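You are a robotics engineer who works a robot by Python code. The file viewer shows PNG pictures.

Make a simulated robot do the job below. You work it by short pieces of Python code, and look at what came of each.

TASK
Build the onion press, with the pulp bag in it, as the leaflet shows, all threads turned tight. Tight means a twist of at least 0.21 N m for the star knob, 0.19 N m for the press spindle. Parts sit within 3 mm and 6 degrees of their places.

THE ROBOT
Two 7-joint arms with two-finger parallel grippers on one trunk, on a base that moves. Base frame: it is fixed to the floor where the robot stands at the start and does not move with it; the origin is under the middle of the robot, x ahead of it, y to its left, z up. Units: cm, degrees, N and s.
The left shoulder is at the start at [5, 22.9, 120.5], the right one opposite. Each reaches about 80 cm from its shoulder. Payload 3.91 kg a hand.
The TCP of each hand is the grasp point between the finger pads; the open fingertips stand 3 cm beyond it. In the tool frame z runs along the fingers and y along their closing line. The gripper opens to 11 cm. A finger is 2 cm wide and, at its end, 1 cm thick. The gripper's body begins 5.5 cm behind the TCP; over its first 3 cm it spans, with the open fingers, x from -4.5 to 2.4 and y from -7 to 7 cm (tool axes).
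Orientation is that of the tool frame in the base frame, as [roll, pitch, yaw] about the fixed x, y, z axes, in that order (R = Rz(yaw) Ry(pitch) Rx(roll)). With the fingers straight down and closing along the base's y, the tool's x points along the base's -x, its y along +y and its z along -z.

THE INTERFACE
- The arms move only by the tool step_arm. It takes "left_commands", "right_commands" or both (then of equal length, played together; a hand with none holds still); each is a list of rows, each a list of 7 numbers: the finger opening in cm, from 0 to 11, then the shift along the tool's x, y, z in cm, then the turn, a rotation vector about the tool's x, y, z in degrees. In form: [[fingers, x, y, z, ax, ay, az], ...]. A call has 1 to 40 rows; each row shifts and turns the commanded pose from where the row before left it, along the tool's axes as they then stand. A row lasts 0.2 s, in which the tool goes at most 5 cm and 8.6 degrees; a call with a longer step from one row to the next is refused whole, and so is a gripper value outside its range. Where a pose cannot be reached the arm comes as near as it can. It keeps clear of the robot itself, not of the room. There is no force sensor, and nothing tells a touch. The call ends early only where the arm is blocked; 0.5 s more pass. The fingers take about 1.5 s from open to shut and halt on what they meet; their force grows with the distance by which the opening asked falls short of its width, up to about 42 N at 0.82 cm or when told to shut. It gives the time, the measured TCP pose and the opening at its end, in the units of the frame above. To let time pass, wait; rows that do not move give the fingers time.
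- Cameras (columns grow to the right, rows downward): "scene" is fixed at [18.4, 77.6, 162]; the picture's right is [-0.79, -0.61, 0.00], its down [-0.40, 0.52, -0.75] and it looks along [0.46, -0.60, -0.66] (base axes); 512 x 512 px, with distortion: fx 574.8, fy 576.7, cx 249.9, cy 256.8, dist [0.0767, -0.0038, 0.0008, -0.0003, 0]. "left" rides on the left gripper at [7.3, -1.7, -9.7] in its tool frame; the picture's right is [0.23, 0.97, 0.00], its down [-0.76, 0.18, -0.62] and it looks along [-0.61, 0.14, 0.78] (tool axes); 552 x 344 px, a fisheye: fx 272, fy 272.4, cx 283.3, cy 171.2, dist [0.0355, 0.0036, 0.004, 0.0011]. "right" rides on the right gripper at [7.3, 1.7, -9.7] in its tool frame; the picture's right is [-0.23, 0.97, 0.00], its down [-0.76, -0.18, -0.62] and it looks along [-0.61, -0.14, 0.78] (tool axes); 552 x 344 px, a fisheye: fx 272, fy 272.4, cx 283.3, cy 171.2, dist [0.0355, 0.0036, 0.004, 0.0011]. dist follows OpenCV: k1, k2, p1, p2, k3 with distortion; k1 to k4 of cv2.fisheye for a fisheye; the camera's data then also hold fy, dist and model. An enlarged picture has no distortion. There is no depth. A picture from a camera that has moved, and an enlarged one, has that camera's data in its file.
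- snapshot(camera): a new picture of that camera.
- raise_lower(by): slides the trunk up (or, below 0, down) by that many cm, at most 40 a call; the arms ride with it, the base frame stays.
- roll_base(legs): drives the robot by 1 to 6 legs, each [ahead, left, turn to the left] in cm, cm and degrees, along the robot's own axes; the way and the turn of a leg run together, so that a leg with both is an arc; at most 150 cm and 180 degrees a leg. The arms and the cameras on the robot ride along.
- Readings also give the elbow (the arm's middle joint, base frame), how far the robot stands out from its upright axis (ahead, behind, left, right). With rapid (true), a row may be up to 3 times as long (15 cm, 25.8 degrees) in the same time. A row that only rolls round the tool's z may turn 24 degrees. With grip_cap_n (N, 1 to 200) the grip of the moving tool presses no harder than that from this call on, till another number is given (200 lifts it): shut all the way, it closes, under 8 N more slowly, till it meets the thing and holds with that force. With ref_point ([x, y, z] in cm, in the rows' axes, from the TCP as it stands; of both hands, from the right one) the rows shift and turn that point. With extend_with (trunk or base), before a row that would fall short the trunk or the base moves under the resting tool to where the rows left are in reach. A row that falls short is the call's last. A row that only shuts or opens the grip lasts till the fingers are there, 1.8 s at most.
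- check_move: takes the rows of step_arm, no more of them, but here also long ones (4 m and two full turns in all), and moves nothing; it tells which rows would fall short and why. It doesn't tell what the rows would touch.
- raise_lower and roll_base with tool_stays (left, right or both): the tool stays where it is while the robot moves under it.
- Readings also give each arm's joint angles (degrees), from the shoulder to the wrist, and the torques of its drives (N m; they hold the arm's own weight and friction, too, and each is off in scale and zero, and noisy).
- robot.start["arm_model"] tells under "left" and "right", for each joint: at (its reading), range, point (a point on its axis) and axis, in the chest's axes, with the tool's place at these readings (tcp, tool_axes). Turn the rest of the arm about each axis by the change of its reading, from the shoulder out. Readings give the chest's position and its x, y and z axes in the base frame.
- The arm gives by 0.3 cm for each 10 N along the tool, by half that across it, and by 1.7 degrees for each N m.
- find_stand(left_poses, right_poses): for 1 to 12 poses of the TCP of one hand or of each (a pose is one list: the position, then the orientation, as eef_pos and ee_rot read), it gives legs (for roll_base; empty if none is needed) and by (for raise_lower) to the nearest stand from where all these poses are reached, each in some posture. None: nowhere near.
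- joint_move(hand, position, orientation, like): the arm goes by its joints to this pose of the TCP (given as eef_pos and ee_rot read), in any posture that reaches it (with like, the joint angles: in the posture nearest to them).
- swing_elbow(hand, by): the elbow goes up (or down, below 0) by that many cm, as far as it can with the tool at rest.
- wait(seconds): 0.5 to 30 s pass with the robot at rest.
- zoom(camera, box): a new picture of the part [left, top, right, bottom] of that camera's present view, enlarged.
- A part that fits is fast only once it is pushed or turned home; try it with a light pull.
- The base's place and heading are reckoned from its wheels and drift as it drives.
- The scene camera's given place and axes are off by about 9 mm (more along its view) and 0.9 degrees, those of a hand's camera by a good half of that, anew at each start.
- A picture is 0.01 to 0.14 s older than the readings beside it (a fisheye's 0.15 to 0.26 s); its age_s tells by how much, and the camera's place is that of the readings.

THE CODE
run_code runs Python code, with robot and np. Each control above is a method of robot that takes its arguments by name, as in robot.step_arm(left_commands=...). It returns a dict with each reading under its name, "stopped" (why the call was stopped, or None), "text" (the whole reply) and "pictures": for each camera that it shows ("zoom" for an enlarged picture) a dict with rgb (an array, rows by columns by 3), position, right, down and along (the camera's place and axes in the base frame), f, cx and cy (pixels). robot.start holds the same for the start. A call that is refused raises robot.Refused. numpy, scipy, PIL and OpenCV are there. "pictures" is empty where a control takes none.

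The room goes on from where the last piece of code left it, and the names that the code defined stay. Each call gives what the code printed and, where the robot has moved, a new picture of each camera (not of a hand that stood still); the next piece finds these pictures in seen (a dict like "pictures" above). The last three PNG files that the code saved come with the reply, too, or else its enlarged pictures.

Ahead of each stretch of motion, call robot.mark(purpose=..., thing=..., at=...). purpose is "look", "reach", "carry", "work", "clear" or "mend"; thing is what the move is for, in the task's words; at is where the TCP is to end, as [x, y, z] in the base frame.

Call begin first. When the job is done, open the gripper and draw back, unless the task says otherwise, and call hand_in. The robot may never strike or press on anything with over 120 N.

Request:
begin()

```text
The code runs in /workdir/runs/start0.
time: 0.0
left_eef_pos: [27.79, 21.77, 120.1]
left_ee_rot: [-179.9, 0.0, -179.9]
left_finger_gap: 11.04
left_joint angles: [-11.8, 128.5, 45.2, 130.0, -43.5, 85.1, -122.4]
left_joint torques: [5.72, 5.17, 3.25, -4.6, -0.01, 0.0, 0.02]
left_elbow: [10.35, 46.2, 140.07]
right_eef_pos: [28.48, -3.87, 122.49]
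right_ee_rot: [-180.0, -0.1, 179.9]
right_finger_gap: 11.02
right_joint angles: [110.3, 20.4, -67.6, 113.4, -59.4, 107.5, -78.3]
right_joint torques: [8.84, 0.52, 5.42, -3.45, -0.19, -0.18, -0.04]
right_elbow: [32.59, -32.15, 131.19]
trunk travel left (down, up): [-42.5, 7.8]
robot x, y, heading: [0.23, -0.2, -0.3]
stands out: [39.2, 29.5, 53.3, 38.3]
chest position: [0.03, -0.02, 120.54]
chest axes: [[1.0, 0.0, 0.0], [0.0, 1.0, 0.0], [0.0, 0.0, 1.0]]
at 0 s; pictures: scene, right, left
```

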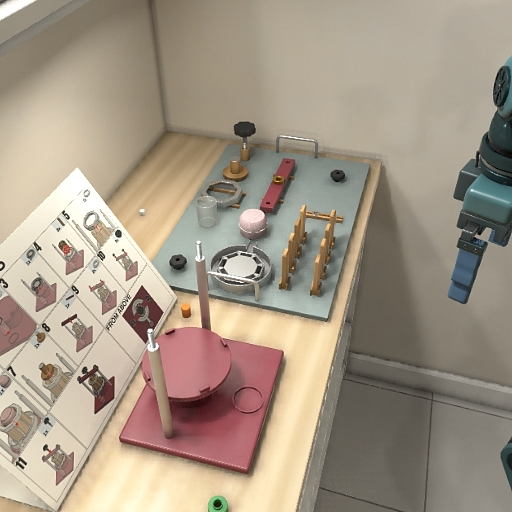

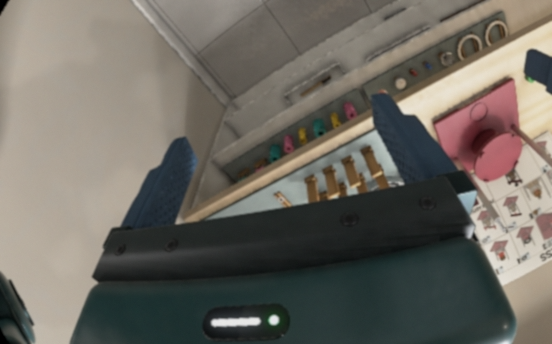

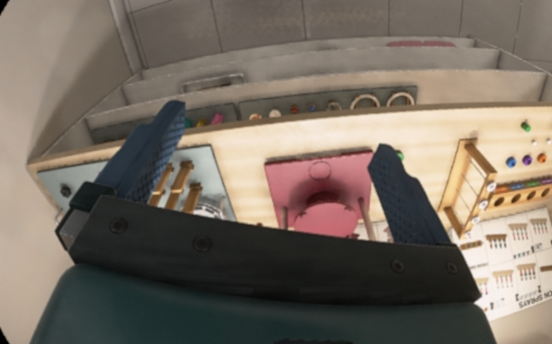

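```python
import numpy as np, cv2
from PIL import Image
print(robot.start.keys())
for k,v in robot.start['pictures'].items():
    print(k,{a:b for a,b in v.items() if a!='rgb'})
print(robot.start['arm_model'])
r=robot.zoom(camera='scene',box=[0,160,180,340]); Image.fromarray(r['pictures']['zoom']['rgb']).save('z1.png')
print(r['text']); print({a:b for a,b in r['pictures']['zoom'].items() if a!='rgb'})
r=robot.zoom(camera='scene',box=[0,320,180,500]); Image.fromarray(r['pictures']['zoom']['rgb']).save('z2.png')
r=robot.zoom(camera='scene',box=[150,110,380,340]); Image.fromarray(r['pictures']['zoom']['rgb']).save('z3.png')
```

```text
dict_keys(['stopped', 'text', 'time', 'left_eef_pos', 'left_ee_rot', 'left_finger_gap', 'left_joint angles', 'left_joint torques', 'left_elbow', 'right_eef_pos', 'right_ee_rot', 'right_finger_gap', 'right_joint angles', 'right_joint torques', 'right_elbow', 'trunk travel left (down, up)', 'robot x, y, heading', 'stands out', 'chest position', 'chest axes', 'pictures', 'arm_model'])
scene {'position': array([ 18.4,  77.6, 162. ]), 'right': array([-0.7929, -0.6093,  0.    ]), 'down': array([-0.4009,  0.5217, -0.753 ]), 'along': array([ 0.4588, -0.5971, -0.658 ]), 'f': 574.8, 'cx': 249.9, 'cy': 256.8, 'fy': 576.7, 'dist': array([ 0.0767, -0.0038,  0.0008, -0.0003,  0.    ]), 'model': 'radial', 'age_s': 0.096}
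right {'position': array([ 21.21,  -2.19, 132.38]), 'right': array([0.2276, 0.9738, 0.0017]), 'down': array([ 0.7619, -0.1791,  0.6224]), 'along': array([ 0.6063, -0.1403, -0.7827]), 'f': 272.0, 'cx': 283.3, 'cy': 171.2, 'fy': 272.4, 'dist': array([0.0355, 0.0036, 0.004 , 0.0011]), 'model': 'fisheye', 'age_s': 0.243}
left {'position': array([ 20.52,  20.03, 129.74]), 'right': array([-0.228 ,  0.9737,  0.001 ]), 'down': array([0.7604, 0.1774, 0.6248]), 'along': array([ 0.608 ,  0.1433, -0.7808]), 'f': 272.0, 'cx': 283.3, 'cy': 171.2, 'fy': 272.4, 'dist': array([0.0355, 0.0036, 0.004 , 0.0011]), 'model': 'fisheye', 'age_s': 0.244}
{'left': {'at': [-11.79, 128.47, 45.15, 130.02, -43.47, 85.06, -122.38], 'range': [[-66.0, 170.0], [-23.0, 147.0], [-147.0, 147.0], [2.0, 144.0], [-164.0, 164.0], [-115.0, 115.0], [-172.0, 172.0]], 'point': [[5.0, 16.46, 0.0], [5.0, 22.9, 0.0], [6.18, 30.18, 5.66], [10.55, 46.29, 19.68], [16.9, 38.84, 20.3], [27.79, 21.68, 18.55], [27.79, 21.68, 13.05]], 'axis': [[0.0, -1.0, 0.0], [0.9789, 0.0, -0.2043], [-0.1271, -0.7829, -0.609], [0.5813, 0.4387, -0.6853], [-0.5338, 0.8412, 0.0858], [0.8444, 0.5358, 0.0001], [-0.0002, 0.0001, 1.0]], 'slides': [False, False, False, False, False, False, False], 'tcp': [27.79, 21.68, -0.45], 'tool_axes': [[-1.0, -0.0003, -0.0002], [-0.0003, 1.0, -0.0001], [0.0002, -0.0001, -1.0]]}, 'right': {'at': [110.31, 20.38, -67.58, 113.39, -59.42, 107.51, -78.33], 'range': [[-66.0, 170.0], [-23.0, 147.0], [-147.0, 147.0], [2.0, 144.0], [-164.0, 164.0], [-115.0, 115.0], [-172.0, 172.0]], 'point': [[5.0, -16.46, 0.0], [5.0, -22.9, 0.0], [13.18, -26.14, 3.03], [32.59, -31.96, 11.02], [32.48, -22.95, 14.89], [28.54, -3.91, 21.04], [28.54, -3.9, 15.54]], 'axis': [[0.0, -1.0, 0.0], [0.3471, 0.0, -0.9378], [0.8791, -0.3483, 0.3254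], [-0.4454, -0.3575, 0.8209], [-0.1934, 0.9336, 0.3016], [-0.9792, -0.2028, 0.0], [-0.0002, 0.0007, -1.0]], 'slides': [False, False, False, False, False, False, False], 'tcp': [28.53, -3.89, 2.04], 'tool_axes': [[-1.0, -0.0005, 0.0002], [-0.0005, 1.0, 0.0007], [-0.0002, 0.0007, -1.0]]}}
2.86 times; it has an f, cx and cy of its own
{'position': array([ 18.4,  77.6, 162. ]), 'right': array([-0.7929, -0.6093,  0.    ]), 'down': array([-0.4009,  0.5217, -0.753 ]), 'along': array([ 0.4588, -0.5971, -0.658 ]), 'f': 1645.5, 'cx': 708.2, 'cy': 275.3, 'age_s': 0.096}
at 0 s; pictures: z1.png, z2.png, z3.png
```

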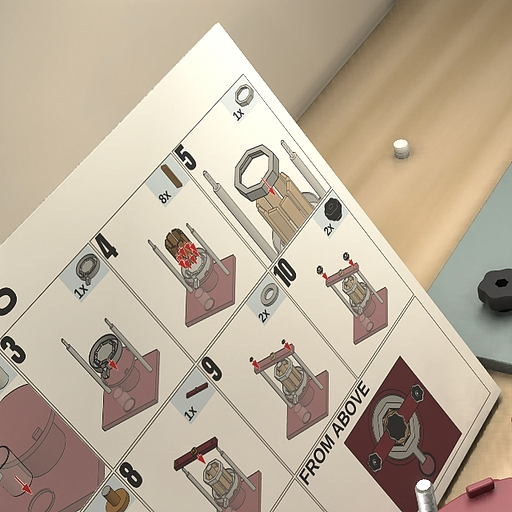

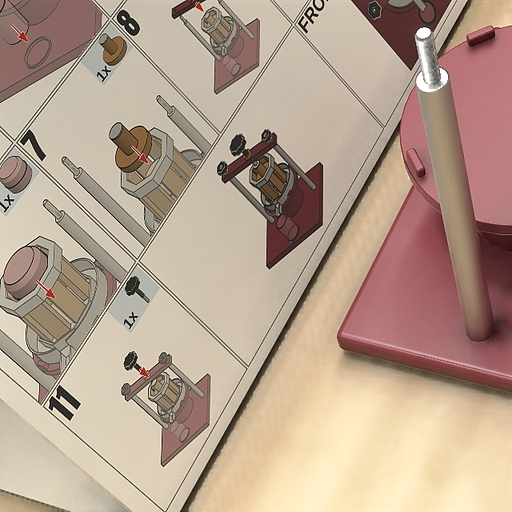

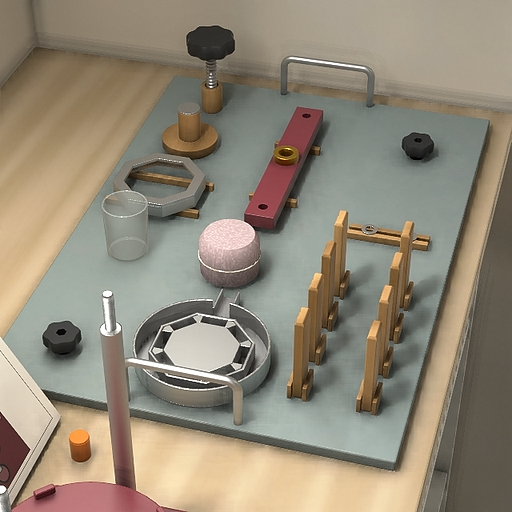

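```python
def Z(cam,box,name=None):
    r=robot.zoom(camera=cam,box=box); p=r['pictures']['zoom']
    if name: Image.fromarray(p['rgb']).save(name)
    return p
# mosaic of the leaflet in the scene camera at high zoom, undistorted
def mosaic(cam,x0,y0,x1,y1,step=80,scale=5):
    ps=[]
    for y in range(y0,y1,step):
        for x in range(x0,x1,step):
            b=[max(0,x-3),max(0,y-3),min(x+step+3,512),min(y+step+3,512)]
            ps.append(Z(cam,b))
    return ps
ps=mosaic('scene',0,160,240,512)
for p in ps[:3]: print(p['rgb'].shape,p['f'],p['cx'],p['cy'],p['along'])
```

```text
(512, 512, 3) 3460.1 1495.5 594.2 [ 0.4588 -0.5971 -0.658 ]
(512, 512, 3) 3443.7 1029.7 593.8 [ 0.4588 -0.5971 -0.658 ]
(512, 512, 3) 3427.4 552.9 592.9 [ 0.4588 -0.5971 -0.658 ]
at 0 s; pictures: 017_zoom.png, 018_zoom.png, 019_zoom.png
```

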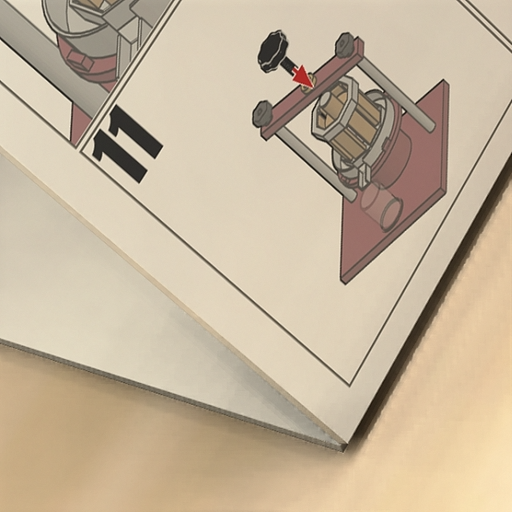

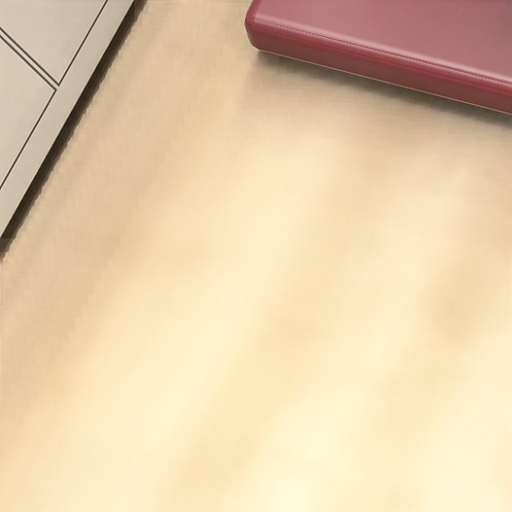

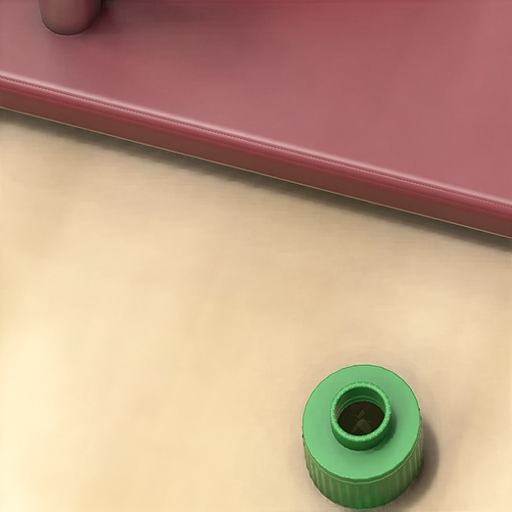

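```python
def ray(p,u,v):
    # ray in base frame for a pixel of picture p
    if 'model' in p and p.get('dist') is not None:
        K=np.array([[p['f'],0,p['cx']],[0,p['fy'],p['cy']],[0,0,1.]])
        pts=np.array([[[u,v]]],float)
        if p['model']=='fisheye': x,y=cv2.fisheye.undistortPoints(pts,K,np.array(p['dist'],float))[0,0]
        else: x,y=cv2.undistortPoints(pts,K,np.array(p['dist'],float))[0,0]
    else:
        x=(u-p['cx'])/p['f']; y=(v-p['cy'])/p['f']
    d=np.array(p['along'])+x*np.array(p['right'])+y*np.array(p['down'])
    return d/np.linalg.norm(d)
def proj(p,P):
    P=np.atleast_2d(np.array(P,float))-np.array(p['position'])
    R=np.array([p['right'],p['down'],p['along']])
    c=P@np.linalg.inv(R)
    if 'model' in p and p.get('dist') is not None:
        K=np.array([[p['f'],0,p['cx']],[0,p['fy'],p['cy']],[0,0,1.]])
        if p['model']=='fisheye':
            r=np.hypot(c[:,0],c[:,1])+1e-12; th=np.arctan2(r,c[:,2]); k=p['dist']
            td=th*(1+k[0]*th**2+k[1]*th**4+k[2]*th**6+k[3]*th**8)
            return np.c_[p['cx']+p['f']*td*c[:,0]/r,p['cy']+p['fy']*td*c[:,1]/r]
        uv,_=cv2.projectPoints(c.reshape(-1,1,3),np.zeros(3),np.zeros(3),K,np.array(p['dist'],float))
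        return uv.reshape(-1,2)
    return np.c_[p['cx']+p['f']*c[:,0]/c[:,2],p['cy']+p['f']*c[:,1]/c[:,2]]
def onz(p,u,v,z):
    d=ray(p,u,v); o=np.array(p['position']); return o+d*(z-o[2])/d[2]
def stitch(ps,F=3400.,x0=-0.45,y0=-0.2,W=1600,H=2250):
    out=np.zeros((H,W,3),np.float32); wt=np.zeros((H,W),np.float32)
    X,Y=np.meshgrid(np.arange(W)/F+x0,np.arange(H)/F+y0)
    for p in ps:
        u=(X*p['f']+p['cx']).astype(np.float32); v=(Y*p['f']+p['cy']).astype(np.float32)
        h,w=p['rgb'].shape[:2]
        m=np.clip(np.minimum(np.minimum(u,w-1-u),np.minimum(v,h-1-v))/10,0,1).astype(np.float32)
        im=cv2.remap(p['rgb'],u,v,cv2.INTER_LINEAR)
        out+=im*m[...,None]; wt+=m
    return (out/np.maximum(wt,1e-6)[...,None]).astype(np.uint8)
big=stitch(ps)
Image.fromarray(big).resize((800,1125)).save('big.png')
```

```text
at 0 s; pictures: big.png
```

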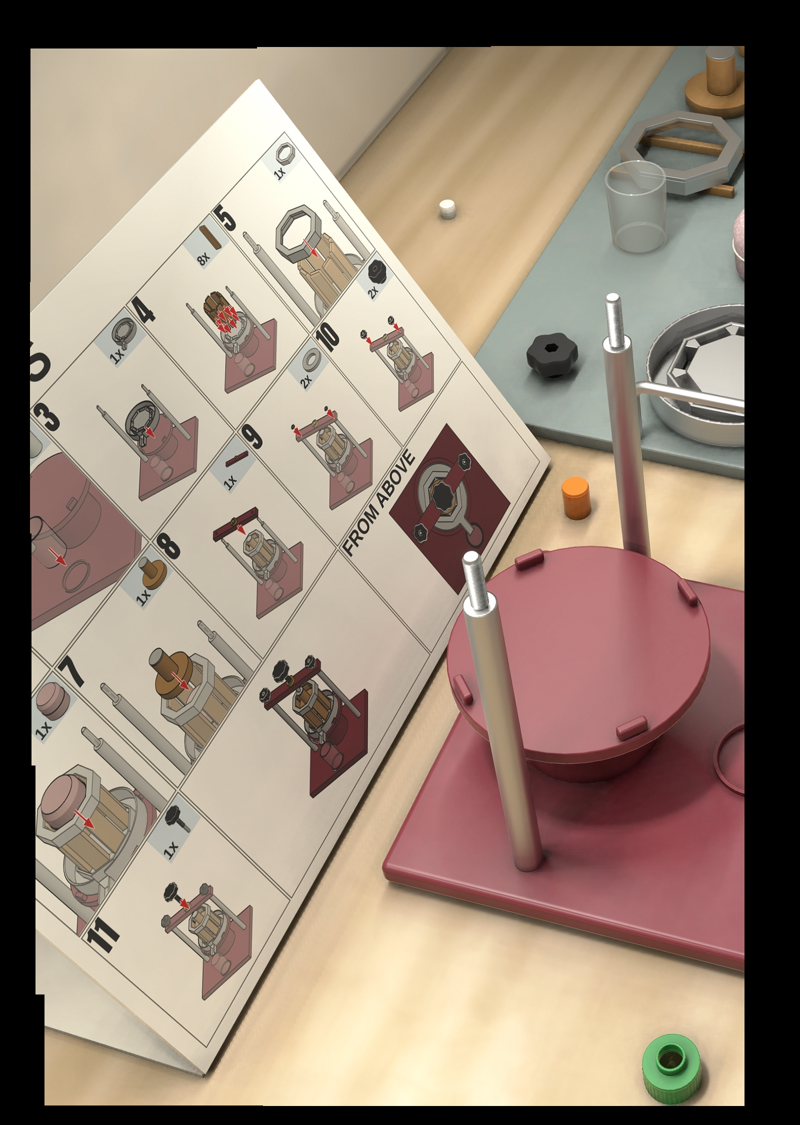

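```python
src=np.float32([[285,133],[460,362],[208,1046],[57,403]])*2
# grid: TR corner (5,0); (5,2) ; (0,3) ; (2,0)... 
src=np.float32([[285,133],[460,362],[208,1046],[57,403]])*2
src=np.float32([[285,133],[460,362],[208,1046],[83,936]])*2
dst=np.float32([[5,0],[5,2],[0,3],[0,2]])*380+np.float32([30,130])
src=np.float32([[285,133],[57,403],[208,1046],[83,936]])*2
dst=np.float32([[5,0],[2,0],[0,3],[0,2]])*380+np.float32([30,130])
Hm=cv2.getPerspectiveTransform(src,dst)
L=cv2.warpPerspective(big,Hm,(2000,1350),flags=cv2.INTER_CUBIC)
Image.fromarray(L).save('leaf.png')
Z('right',[440,130,552,290],'z1.png')
Z('left',[440,170,552,330],'z2.png')
```

```text
at 0 s; pictures: leaf.png, z1.png, z2.png
```

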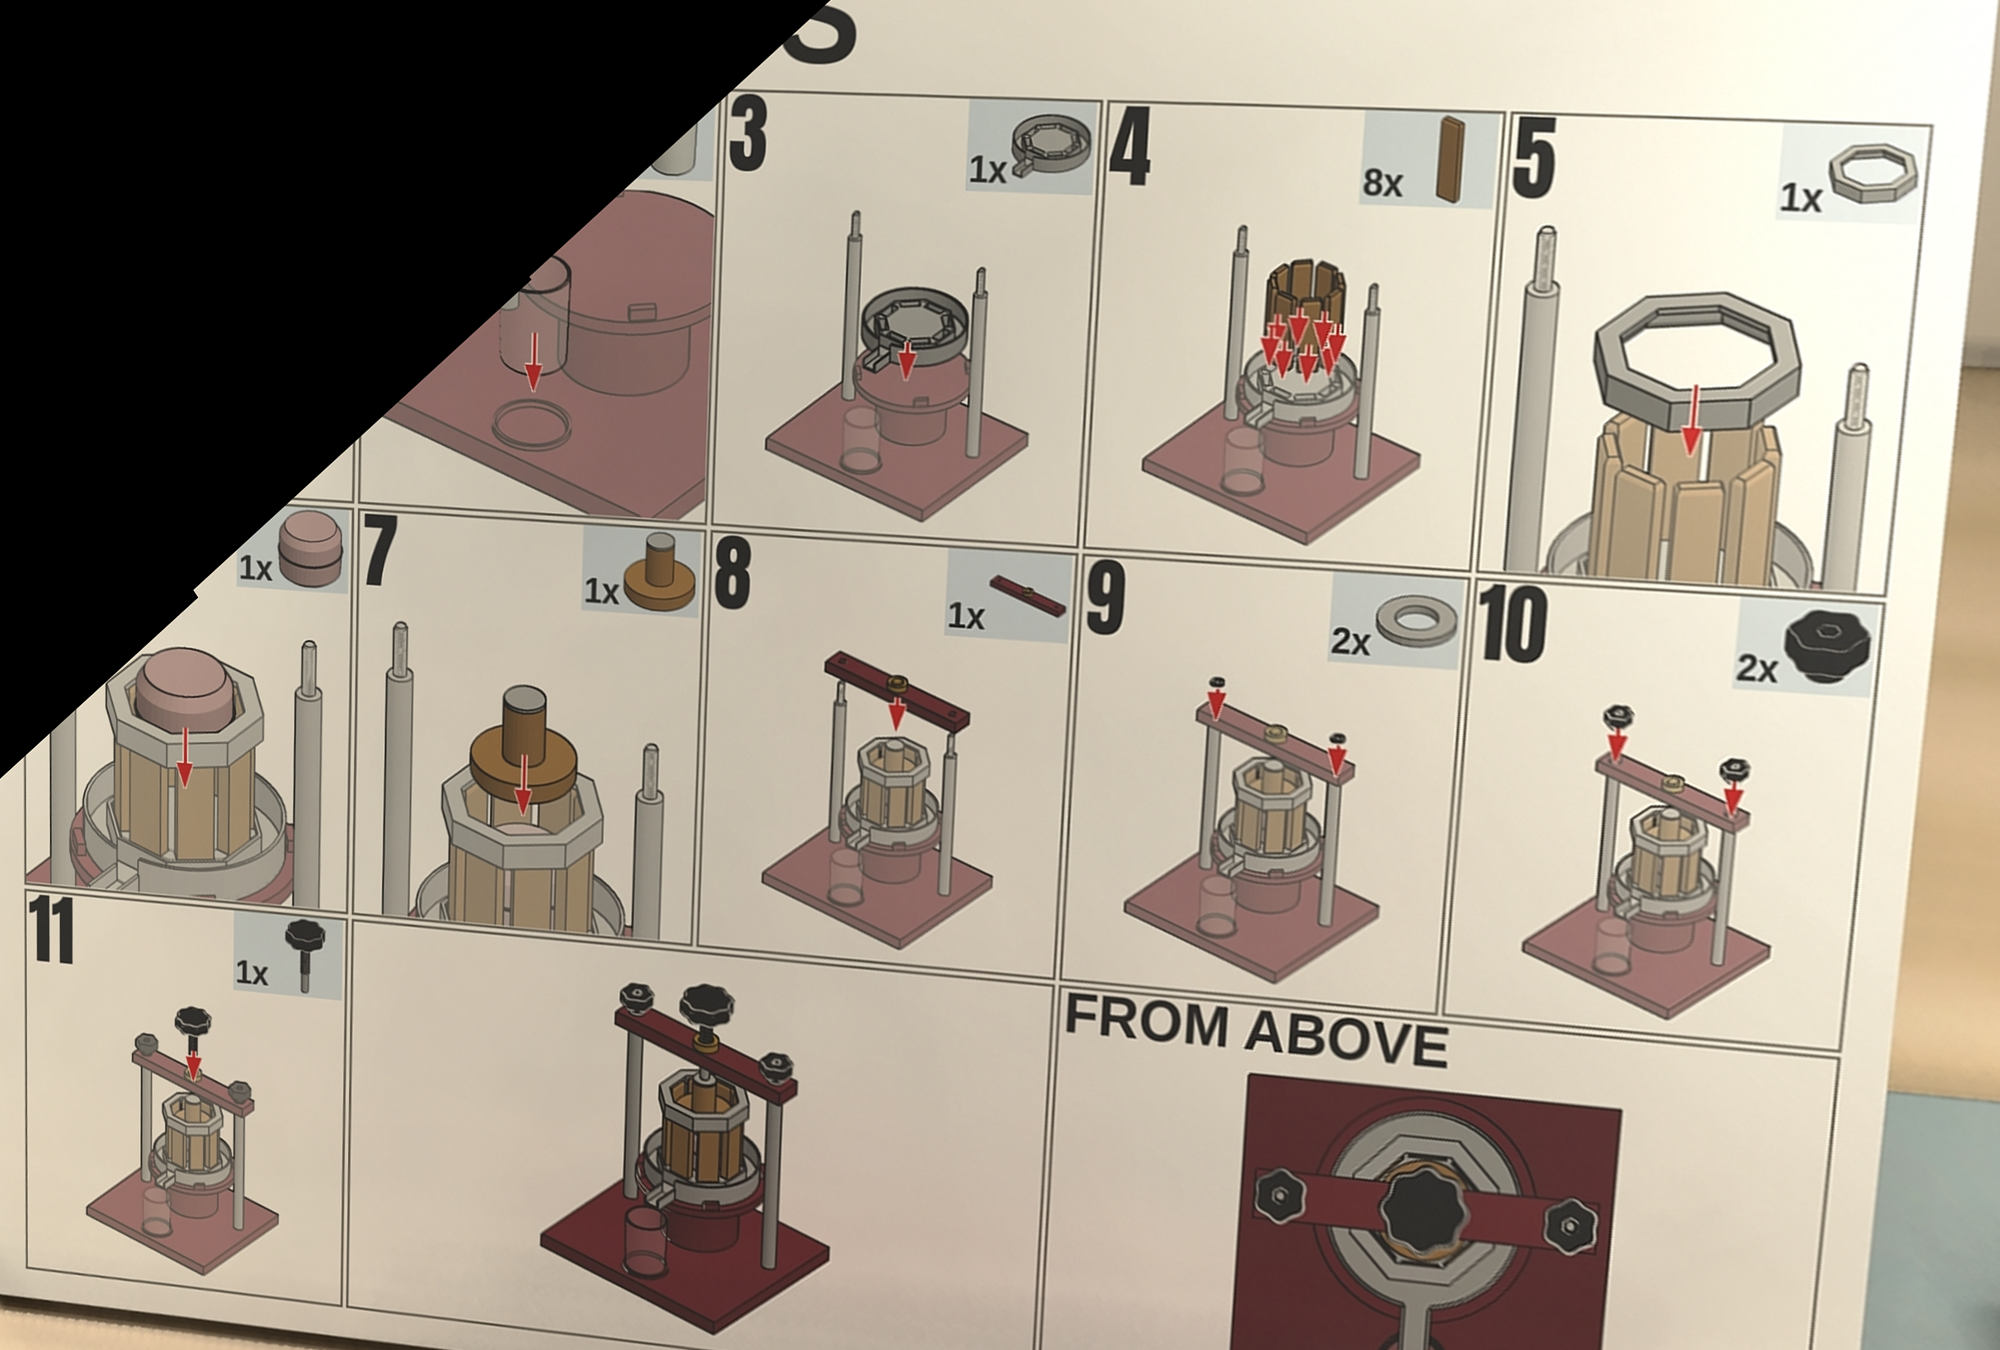

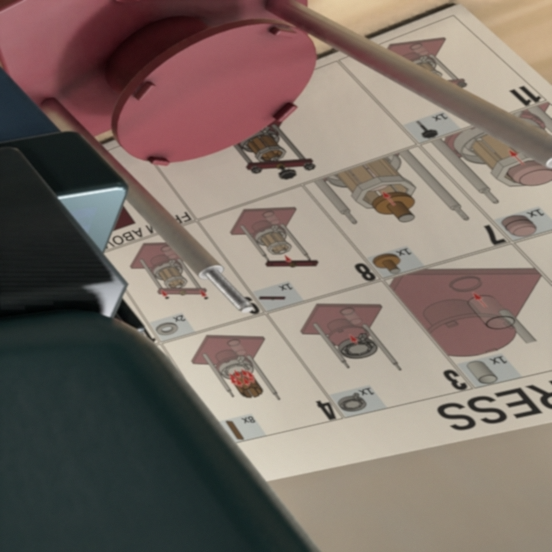

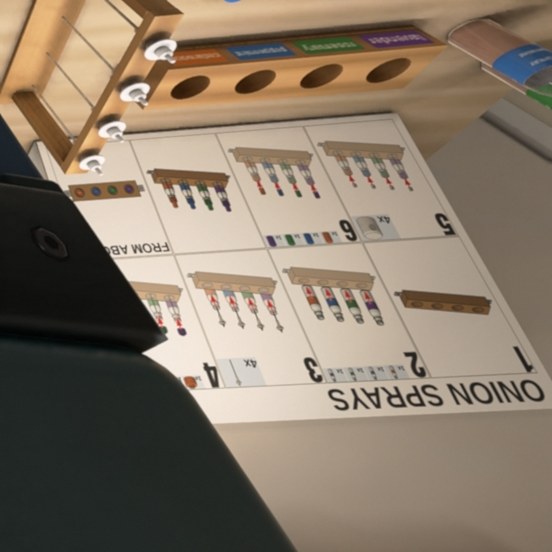

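```python
ps2=mosaic('scene',120,100,400,500,step=76)
big2=stitch(ps2,F=3400.,x0=-0.24,y0=-0.27,W=1700,H=2300)
BIG=dict(position=ps2[0]['position'],right=ps2[0]['right'],down=ps2[0]['down'],along=ps2[0]['along'],f=3400.,cx=0.24*3400,cy=0.27*3400,rgb=big2)
Image.fromarray(big2[:1400]).save('big2a.png')
Image.fromarray(big2[1000:,:1200]).save('big2b.png')
```

```text
at 0 s; pictures: big2a.png, big2b.png
```

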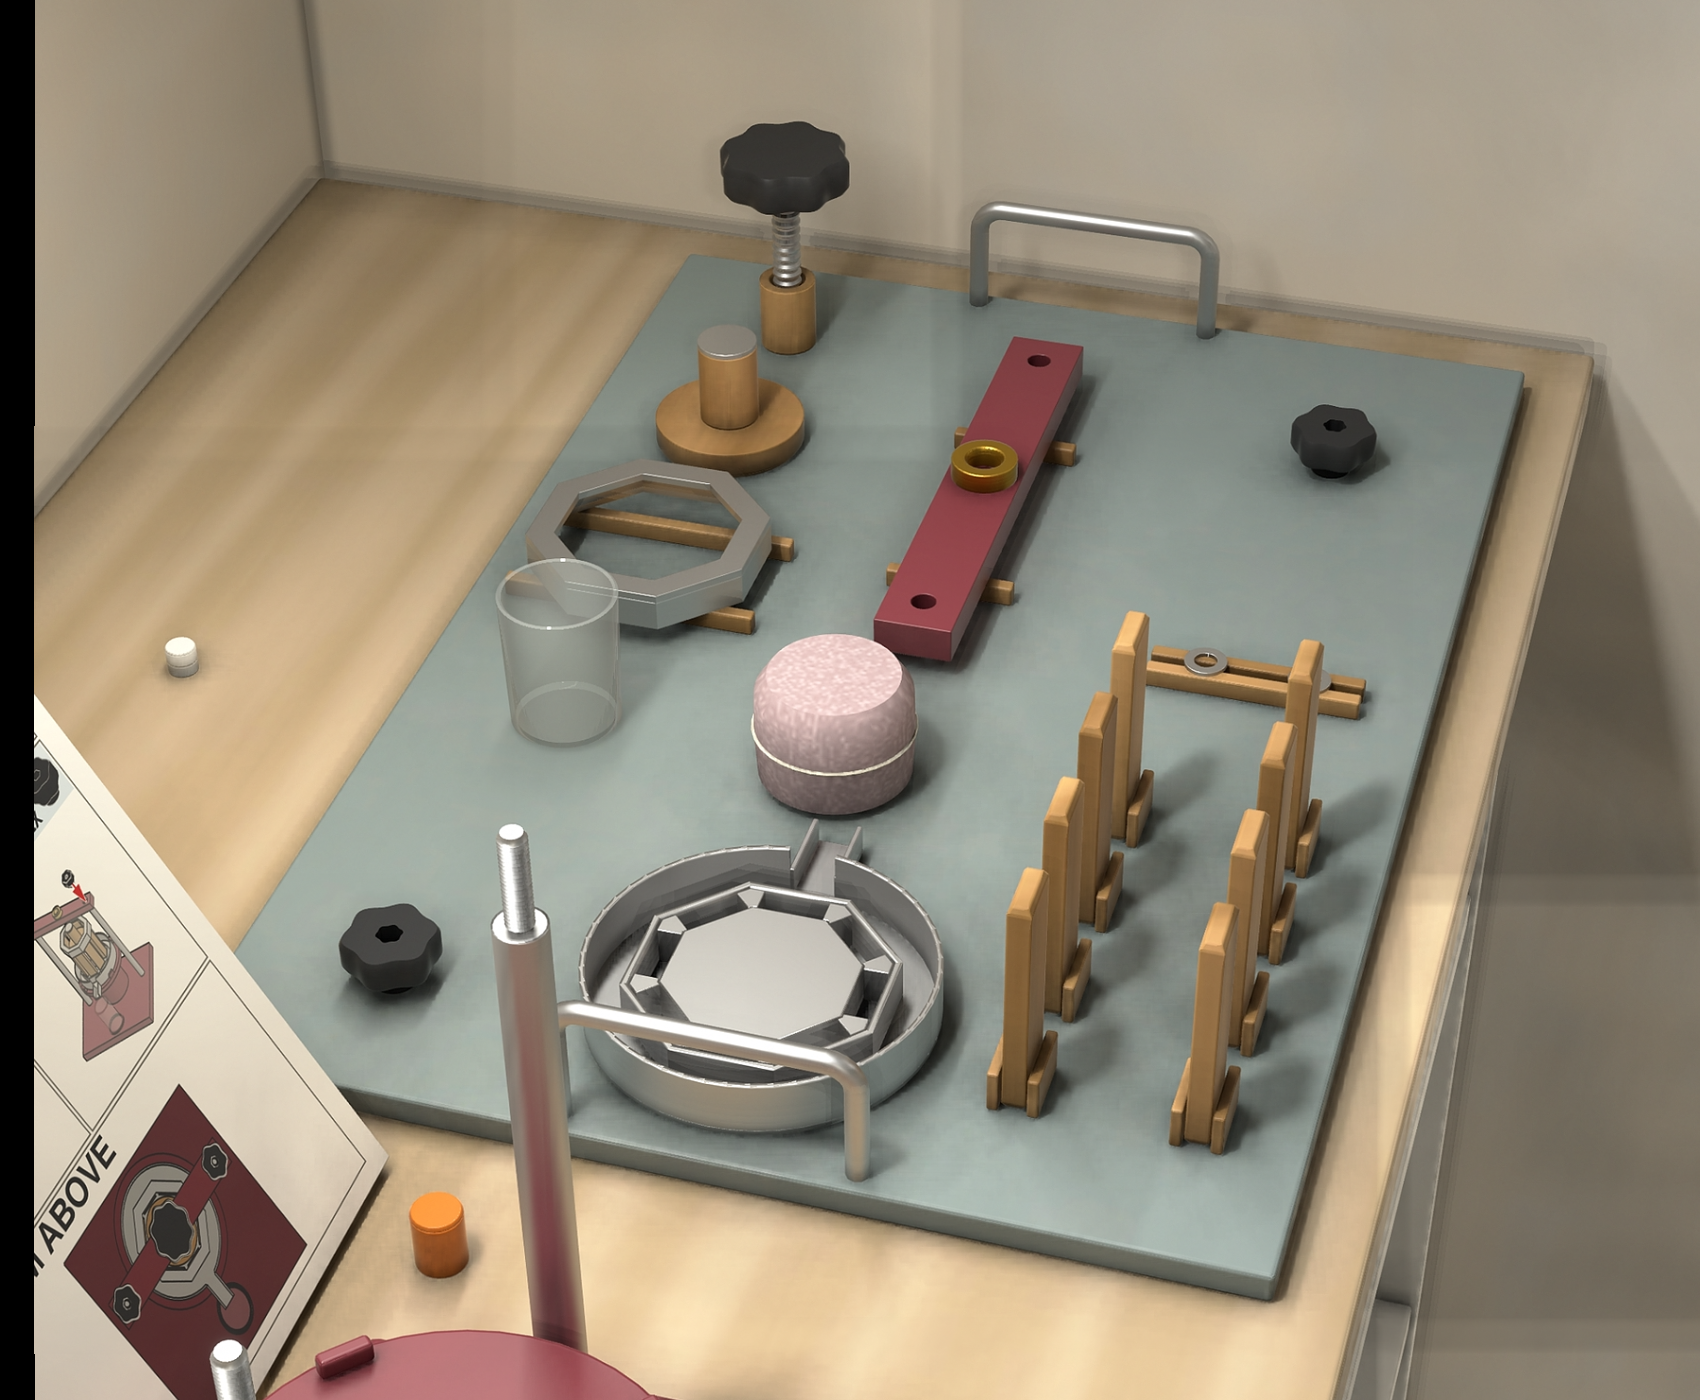

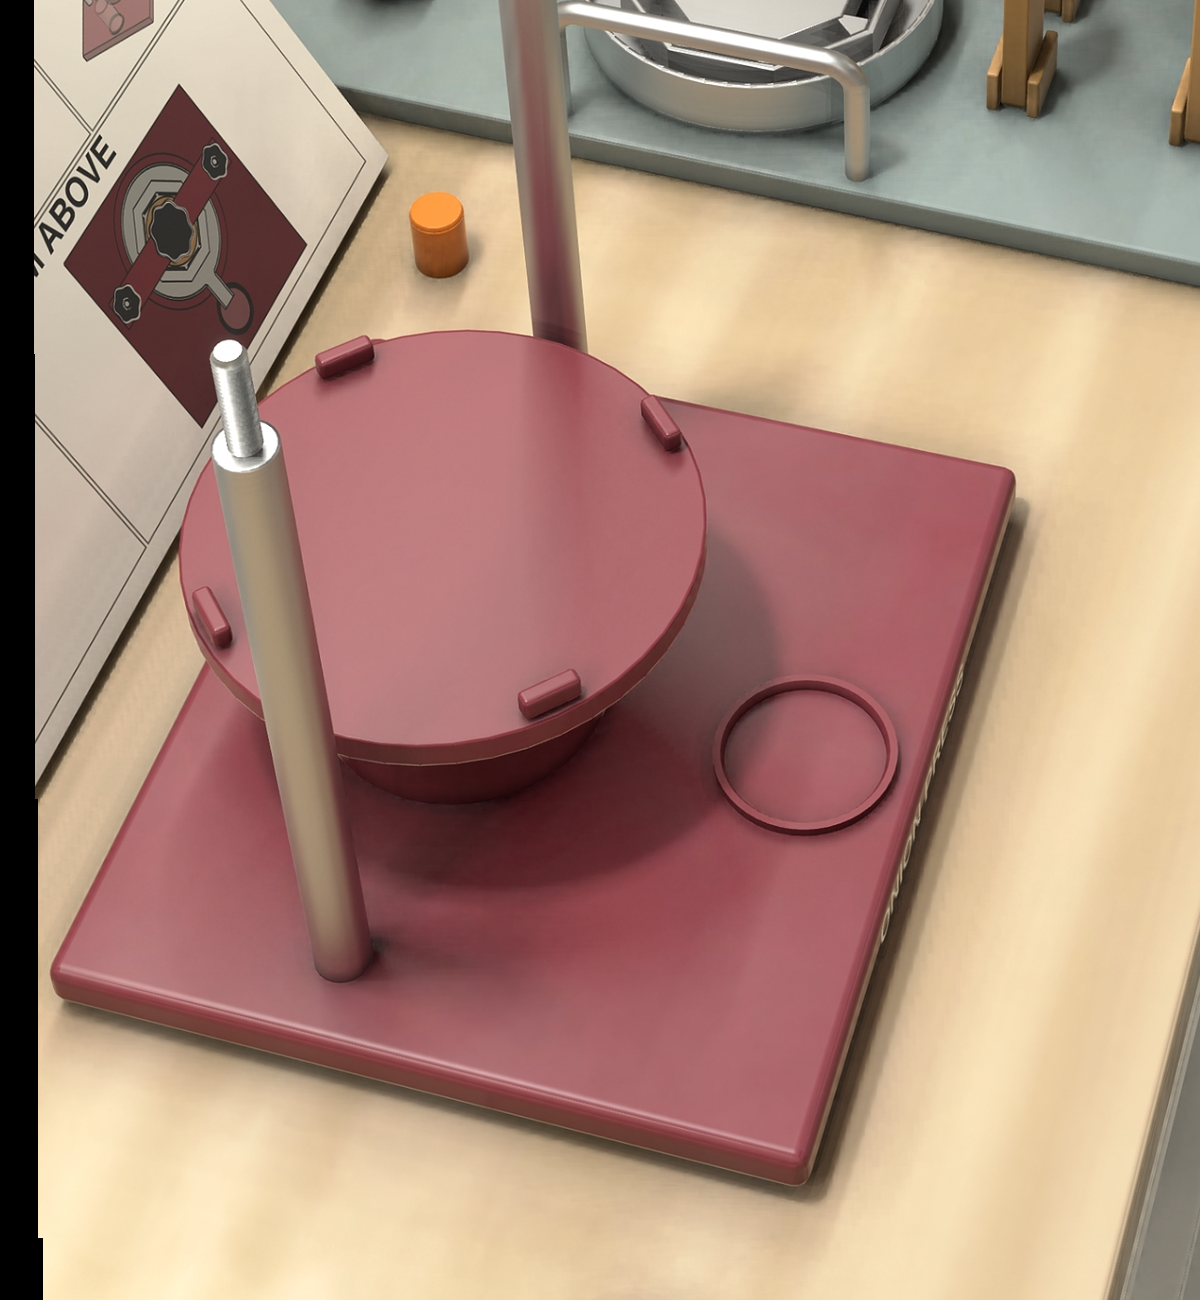

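```python
L0a=Z('left',[250,135,385,250],'z1.png')
R0a=Z('right',[425,70,540,190],'z2.png')
R0b=Z('right',[260,130,400,220],'z3.png')
for p in (L0a,R0a,R0b): print(p['rgb'].shape,{a:b for a,b in p.items() if a!='rgb'})
```

```text
(552, 552, 3) {'position': array([ 20.52,  20.03, 129.74]), 'right': array([-0.228 ,  0.9737,  0.001 ]), 'down': array([0.7604, 0.1774, 0.6248]), 'along': array([ 0.608 ,  0.1433, -0.7808]), 'f': 1048.4, 'cx': 131.9, 'cy': 186.2, 'age_s': 0.244}
(552, 552, 3) {'position': array([ 21.21,  -2.19, 132.38]), 'right': array([0.2276, 0.9738, 0.0017]), 'down': array([ 0.7619, -0.1791,  0.6224]), 'along': array([ 0.6063, -0.1403, -0.7827]), 'f': 688.3, 'cx': -391.0, 'cy': 428.8, 'age_s': 0.243}
(552, 552, 3) {'position': array([ 21.21,  -2.19, 132.38]), 'right': array([0.2276, 0.9738, 0.0017]), 'down': array([ 0.7619, -0.1791,  0.6224]), 'along': array([ 0.6063, -0.1403, -0.7827]), 'f': 1012.3, 'cx': 87.5, 'cy': 260.5, 'age_s': 0.243}
at 0 s; pictures: z1.png, z2.png, z3.png
```

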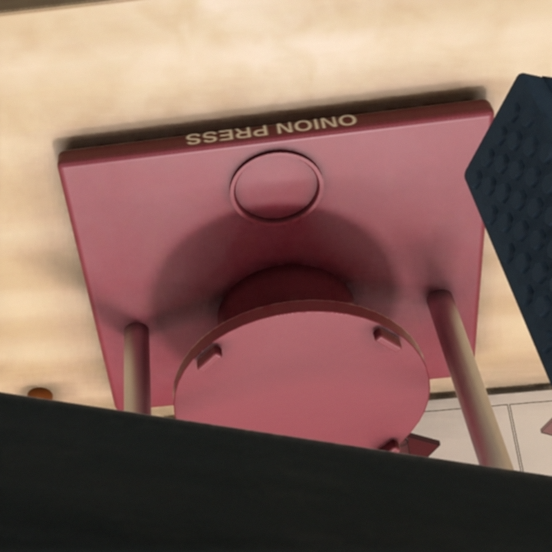

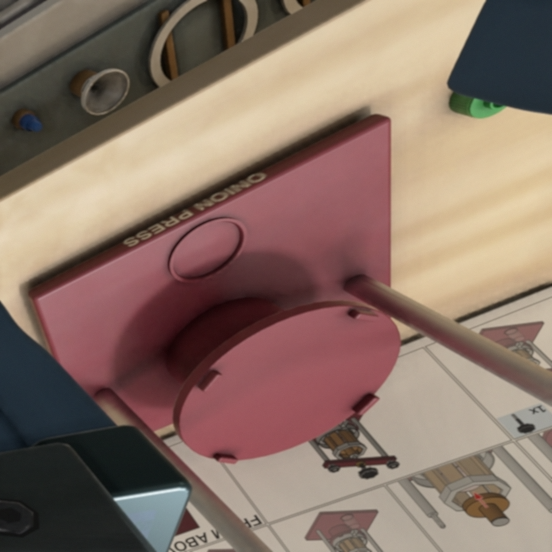

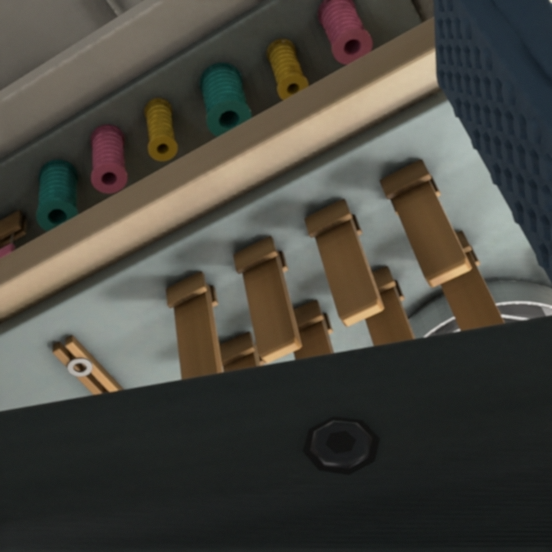

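```python
np.set_printoptions(precision=2,suppress=True,linewidth=160)
def tri(obs):
    A=np.zeros((3,3)); b=np.zeros(3)
    for p,u,v in obs:
        d=ray(p,u,v); M=np.eye(3)-np.outer(d,d); A+=M; b+=M@np.array(p['position'])
    X=np.linalg.solve(A,b)
    res=[np.linalg.norm(np.cross(X-np.array(p['position']),ray(p,u,v))) for p,u,v in obs]
    return X,np.array(res)
for n,o in dict(FL=[(BIG,800,2155),(L0a,490,110),(R0a,388,122)],FR=[(BIG,1012,1473),(L0a,61,162),(R0a,32,297)],
  ring=[(BIG,806,1752),(L0a,276,187),(R0a,205,250)],postL=[(BIG,343,1958),(L0a,440,297),(R0a,355,285)],
  lugFL=[(BIG,549,1688),(L0a,388,336),(R0a,362,312)],lugFR=[(BIG,661,1415),(L0a,209,357),(R0a,210,380)],
  st1=[(BIG,1219,922),(R0b,451,277)],st2=[(BIG,1250,828),(R0b,363,316)],st3=[(BIG,1280,738),(R0b,281,355)],w=[(BIG,1310,680),(R0b,79,367)]).items():
    print(n,*tri(o))
```

```text
FL [44.84 44.34 85.63] [0.47 0.91 0.49]
FR [52.95 23.85 85.59] [0.49 0.98 0.55]
ring [51.65 35.23 85.97] [0.48 1.02 0.59]
postL [57.31 47.1  85.82] [0.57 1.06 0.55]
lugFL [54.68 41.37 92.64] [0.24 0.95 0.74]
lugFR [58.02 32.99 92.85] [0.32 0.93 0.65]
st1 [56.27  8.17 93.65] [0.07 0.07]
st2 [57.91  3.77 93.64] [0.05 0.05]
st3 [59.53 -0.62 93.77] [0.08 0.08]
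w [ 65.05 -12.89  86.27] [0.13 0.13]
at 0 s; pictures: none, as the robot has not moved
```

```python
th=np.radians(21.0); Rc=np.array([[np.cos(th),-np.sin(th),0],[np.sin(th),np.cos(th),0],[0,0,1]])
def C(P): return Rc.T@np.array(P)
zt=85.2
pts=dict(trayFL=(1272,1280,zt),trayFR=(1524,373,zt),trayBR=(692,255,zt),edge1=(1591,358,84.2),edge2=(1352,1330,84.2),wallcorner=(322,178,84.2),wallb=(40,515,84.2),
 baseFL=(800,2155,85.6),baseFR=(1012,1473,85.6),baseBL=(55,1970,85.6),ring=(806,1752,85.9),postL=(343,1958,85.6),
 glass=(565,712,zt),bag=(836,765,zt),pan=(762,1010,zt),knob1=(390,975,zt),knob2=(1332,465,zt),plate=(730,432,zt),spindle=(788,337,zt),hoop=(648,528,87.6),
 barh1=(923,601,87.4),barh2=(1038,360,87.4),w1=(1206,660,86.1),w2=(1310,680,86.1),
 sa1=(1219,922,93.7),sa2=(1250,828,93.7),sa3=(1280,738,93.7),sa4=(1309,654,93.7),sb1=(1030,886,93.7),sb2=(1067,792,93.7),sb3=(1102,706,93.7),sb4=(1134,626,93.7),
 lugFL=(549,1688,92.7),lugFR=(661,1415,92.7),lugBR=(344,1351,92.7),lugBL=(211,1610,92.7),handle1=(857,1175,zt),handle2=(1206,333,zt),handle3=(979,300,zt),orange=(440,1255,84.2),green=(549,2445,84.2))
for k,(u,v,z) in pts.items():
    P=onz(BIG,u,v,z); print(k,P,C(P))
def height(p,u,v,xy):
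    d=ray(p,u,v); o=np.array(p['position']); t=((np.array(xy[:2])-o[:2])@d[:2])/(d[:2]@d[:2]); return o+t*d
pl=onz(BIG,343,1958,85.6)
print('postL shoulder',height(BIG,246,1445,pl),'top',height(BIG,228,1350,pl))
print('glass top',height(BIG,557,593,onz(BIG,565,712,zt)))
print('bag top',height(BIG,835,675,onz(BIG,836,765,zt)))
print('plate top',height(BIG,727,340,onz(BIG,730,432,zt)))
print('spindle top',height(BIG,784,155,onz(BIG,788,337,zt)))
print('handle top',height(BIG,850,1075,onz(BIG,857,1175,zt)))
print('leaflet', C(tri([(BIG,388,1160),(BIG,388,1160.01)])[0]) if False else C(onz(BIG,388,1165,84.2)))
```

```text
trayFL [50.63 12.75 85.2 ] [51.84 -6.24 85.2 ]
trayFR [ 69.56 -37.84  85.2 ] [ 51.38 -60.25  85.2 ]
trayBR [103.42 -24.06  85.2 ] [ 87.93 -59.52  85.2 ]
edge1 [ 68.53 -42.15  84.2 ] [ 48.88 -63.91  84.2 ]
edge2 [48.02 12.19 84.2 ] [49.2  -5.83 84.2 ]
wallcorner [122.52 -20.36  84.2 ] [107.09 -62.91  84.2 ]
wallb [112.42   6.49  84.2 ] [107.27 -34.23  84.2 ]
baseFL [44.36 44.45 85.6 ] [57.34 25.6  85.6 ]
baseFR [52.41 24.08 85.6 ] [57.56  3.7  85.6 ]
baseBL [62.32 51.94 85.6 ] [76.79 26.15 85.6 ]
ring [51.16 35.4  85.9 ] [60.45 14.71 85.9 ]
postL [56.8  47.26 85.6 ] [69.96 23.77 85.6 ]
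glass [86.33  4.39 85.2 ] [ 82.17 -26.84  85.2 ]
bag [76.5   0.79 85.2 ] [ 71.71 -26.67  85.2 ]
pan [70.54 12.7  85.2 ] [ 70.4  -13.43  85.2 ]
knob1 [81.55 18.96 85.2 ] [ 82.93 -11.52  85.2 ]
knob2 [ 72.37 -26.94  85.2 ] [ 57.91 -51.08  85.2 ]
plate [ 93.22 -13.98  85.2 ] [ 82.02 -46.45  85.2 ]
spindle [ 95.85 -21.24  85.2 ] [ 81.88 -54.18  85.2 ]
hoop [89.2  -3.99 87.6 ] [ 81.85 -35.69  87.6 ]
barh1 [78.21 -6.79 87.4 ] [ 70.58 -34.36  87.4 ]
barh2 [ 84.4  -23.25  87.4 ] [ 70.46 -51.96  87.4 ]
w1 [ 68.71 -11.65  86.1 ] [ 59.97 -35.5   86.1 ]
w2 [ 65.   -12.95  86.1 ] [ 56.04 -35.39  86.1 ]
sa1 [56.17  8.28 93.7 ] [ 55.41 -12.4   93.7 ]
sa2 [57.81  3.88 93.7 ] [ 55.36 -17.09  93.7 ]
sa3 [59.48 -0.62 93.7 ] [ 55.31 -21.89  93.7 ]
sa4 [61.12 -5.1  93.7 ] [ 55.23 -26.67  93.7 ]
sb1 [61.7  10.41 93.7 ] [ 61.33 -12.4   93.7 ]
sb2 [63.4   5.91 93.7 ] [ 61.3  -17.21  93.7 ]
sb3 [65.02  1.49 93.7 ] [ 61.24 -21.91  93.7 ]
sb4 [66.64 -2.85 93.7 ] [ 61.19 -26.54  93.7 ]
lugFL [54.39 41.54 92.7 ] [65.66 19.29 92.7 ]
lugFR [57.77 33.11 92.7 ] [65.8  10.21 92.7 ]
lugBR [66.  36.6 92.7] [74.73 10.51 92.7 ]
lugBL [62.67 44.93 92.7 ] [74.61 19.48 92.7 ]
handle1 [63.4 16.9 85.2] [65.25 -6.94 85.2 ]
handle2 [ 81.89 -32.38  85.2 ] [ 64.84 -59.58  85.2 ]
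handle3 [ 91.15 -28.68  85.2 ] [ 74.82 -59.44  85.2 ]
orange [72.21 26.84 84.2 ] [77.03 -0.82 84.2 ]
green [45.03 53.   84.2 ] [61.04 33.34 84.2 ]
postL shoulder [ 56.95  47.46 105.6 ] top [ 56.97  47.49 108.65]
glass top [86.35  4.41 90.58]
bag top [76.54  0.83 89.27]
plate top [ 93.26 -13.95  89.57]
spindle top [ 95.95 -21.17  93.82]
handle top [63.6  17.05 89.57]
leaflet [80.07 -4.03 84.2 ]
at 0 s; pictures: none, as the robot has not moved
```

```python
Z('scene',[392,392,512,512],'z1.png')
Z('scene',[362,40,512,320],'z2.png')
Z('right',[0,200,144,344],'z3.png')
def B(P): return Rc@np.array(P,float)
def pose(Pc,yaw=0): return list(B(Pc))+[180,0,180+21+yaw]
for x in [70,80,85,90,95,100,105]:
    r=robot.find_stand(right_poses=[pose([x,-10,90])]); print(x,r['text'])
r=robot.find_stand(right_poses=[pose([82,-54,95]),pose([70,24,112]),pose([83,-11,89]),pose([55,-12,95])]); print(r['text'])
r=robot.find_stand(left_poses=[pose([82,-54,95]),pose([70,24,112]),pose([83,-11,89]),pose([55,-12,95])]); print(r['text'])
```

```text
70 legs: [[15.0, 15.0, 0.0], [0.0, 0.0, 15.0]]
by: -10.0
80 legs: [[15.0, 7.5, 0.0], [0.0, 0.0, 60.0]]
by: 0.0
85 legs: [[15.0, 15.0, 0.0], [0.0, 0.0, 60.0]]
by: 0.0
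90 legs: [[22.5, -7.5, 0.0], [0.0, 0.0, 90.0]]
by: -10.0
95 legs: [[22.5, -7.5, 0.0], [0.0, 0.0, 90.0]]
by: -10.0
100 legs: None
by: None
105 legs: None
by: None
legs: None
by: None
legs: None
by: None
at 0 s; pictures: scene, z1.png, z2.png, z3.png
```

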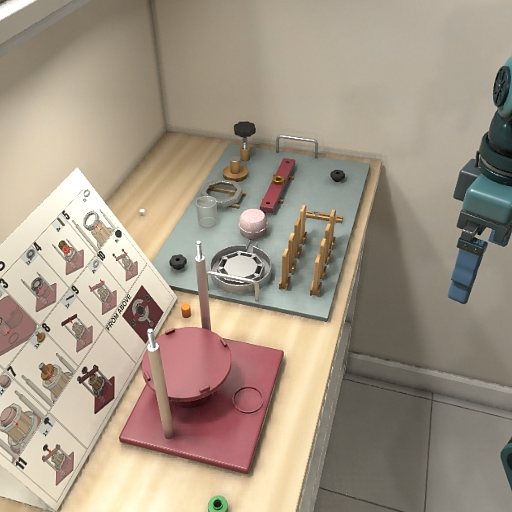

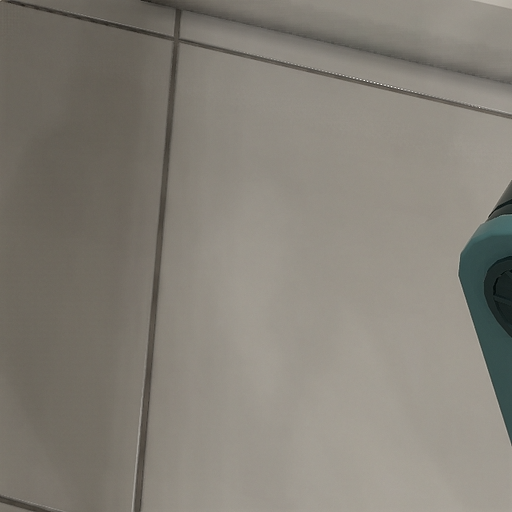

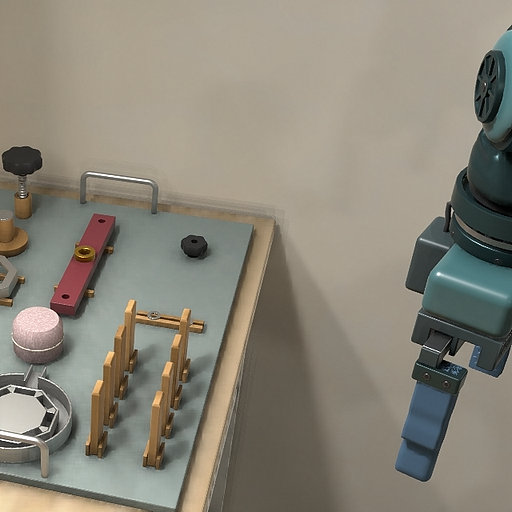

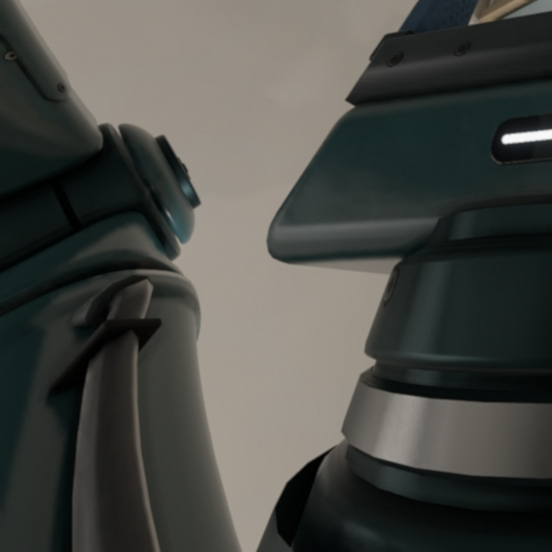

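```python
p=Z('scene',[0,0,180,180],'z1.png')
S0=robot.start['pictures']['scene']
print('cam',C(S0['position']))
for uv in [(0,45),(80,0),(0,20),(35,0)]:
    d=C(ray(S0,*uv)); print(uv,d,d[2]/d[0])
    for x in (70,75,80,85,107): print('   ',C(S0['position'])+d*(x-C(S0['position'])[0])/d[0])
from scipy.spatial.transform import Rotation as Rot
AM=robot.start['arm_model']
def fk(hand,q,full=False):
    m=AM[hand]; R=np.eye(3); t=np.zeros(3); pts=[]; axs=[]
    for i in range(7):
        a=np.array(m['axis'][i]); a=a/np.linalg.norm(a); pt=np.array(m['point'][i])
        pts.append(R@pt+t); axs.append(R@a)
        Ri=Rot.from_rotvec(a*np.radians(q[i]-m['at'][i])).as_matrix()
        t=R@(pt-Ri@pt)+t; R=R@Ri
    P=R@np.array(m['tcp'])+t; T=R@np.array(m['tool_axes']).T
    return (P,T,np.array(pts),np.array(axs)) if full else (P,T)
for h in ('left','right'):
    P,T,pts,axs=fk(h,[0,0,0,0,0,0,0],True); print(h,P,'\n',T,'\n',pts,'\n',axs)
```

```text
cam [ 44.99  65.85 162.  ]
(0, 45) [ 0.6  -0.72 -0.34] -0.5624879546386761
    [ 70.    35.81 147.93]
    [ 75.    29.8  145.12]
    [ 80.    23.8  142.31]
    [ 85.    17.79 139.49]
    [107.    -8.63 127.12]
(80, 0) [ 0.51 -0.81 -0.29] -0.5737181572340959
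    [ 70.    25.97 147.65]
    [ 75.    18.   144.78]
    [ 80.    10.03 141.91]
    [ 85.     2.06 139.04]
    [107.   -33.02 126.42]
(0, 20) [ 0.6  -0.74 -0.31] -0.5119759450538633
    [ 70.    35.15 149.19]
    [ 75.    29.02 146.63]
    [ 80.    22.88 144.07]
    [ 85.    16.75 141.51]
    [107.   -10.25 130.25]
(35, 0) [ 0.56 -0.78 -0.29] -0.5114977316977734
    [ 70.    31.29 149.21]
    [ 75.    24.38 146.65]
    [ 80.    17.47 144.09]
    [ 85.    10.56 141.53]
    [107.   -19.84 130.28]
left [  5.01  22.9  -80.01] 
 [[-1. -0.  0.]
 [-0.  1. -0.]
 [-0. -0. -1.]] 
 [[  5.    16.46   0.  ]
 [  5.    22.9    0.  ]
 [  5.    22.9   -9.3 ]
 [  7.    22.9  -31.  ]
 [  5.01  22.9  -40.61]
 [  5.01  22.9  -61.01]
 [  5.01  22.9  -66.51]] 
 [[ 0. -1.  0.]
 [ 1.  0.  0.]
 [-0. -0.  1.]
 [ 0. -1. -0.]
 [ 0.  0.  1.]
 [ 0. -1.  0.]
 [-0.  0.  1.]]
right [  4.99 -22.89 -79.99] 
 [[-1. -0.  0.]
 [-0.  1.  0.]
 [-0.  0. -1.]] 
 [[  5.   -16.46   0.  ]
 [  5.   -22.9    0.  ]
 [  5.   -22.9   -9.31]
 [  7.   -22.89 -31.  ]
 [  5.   -22.9  -40.6 ]
 [  5.   -22.89 -60.99]
 [  5.   -22.89 -66.49]] 
 [[ 0. -1.  0.]
 [-1.  0. -0.]
 [ 0. -0. -1.]
 [ 0. -1. -0.]
 [ 0.  0. -1.]
 [ 0. -1. -0.]
 [ 0.  0. -1.]]
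at 0 s; pictures: z1.png
```

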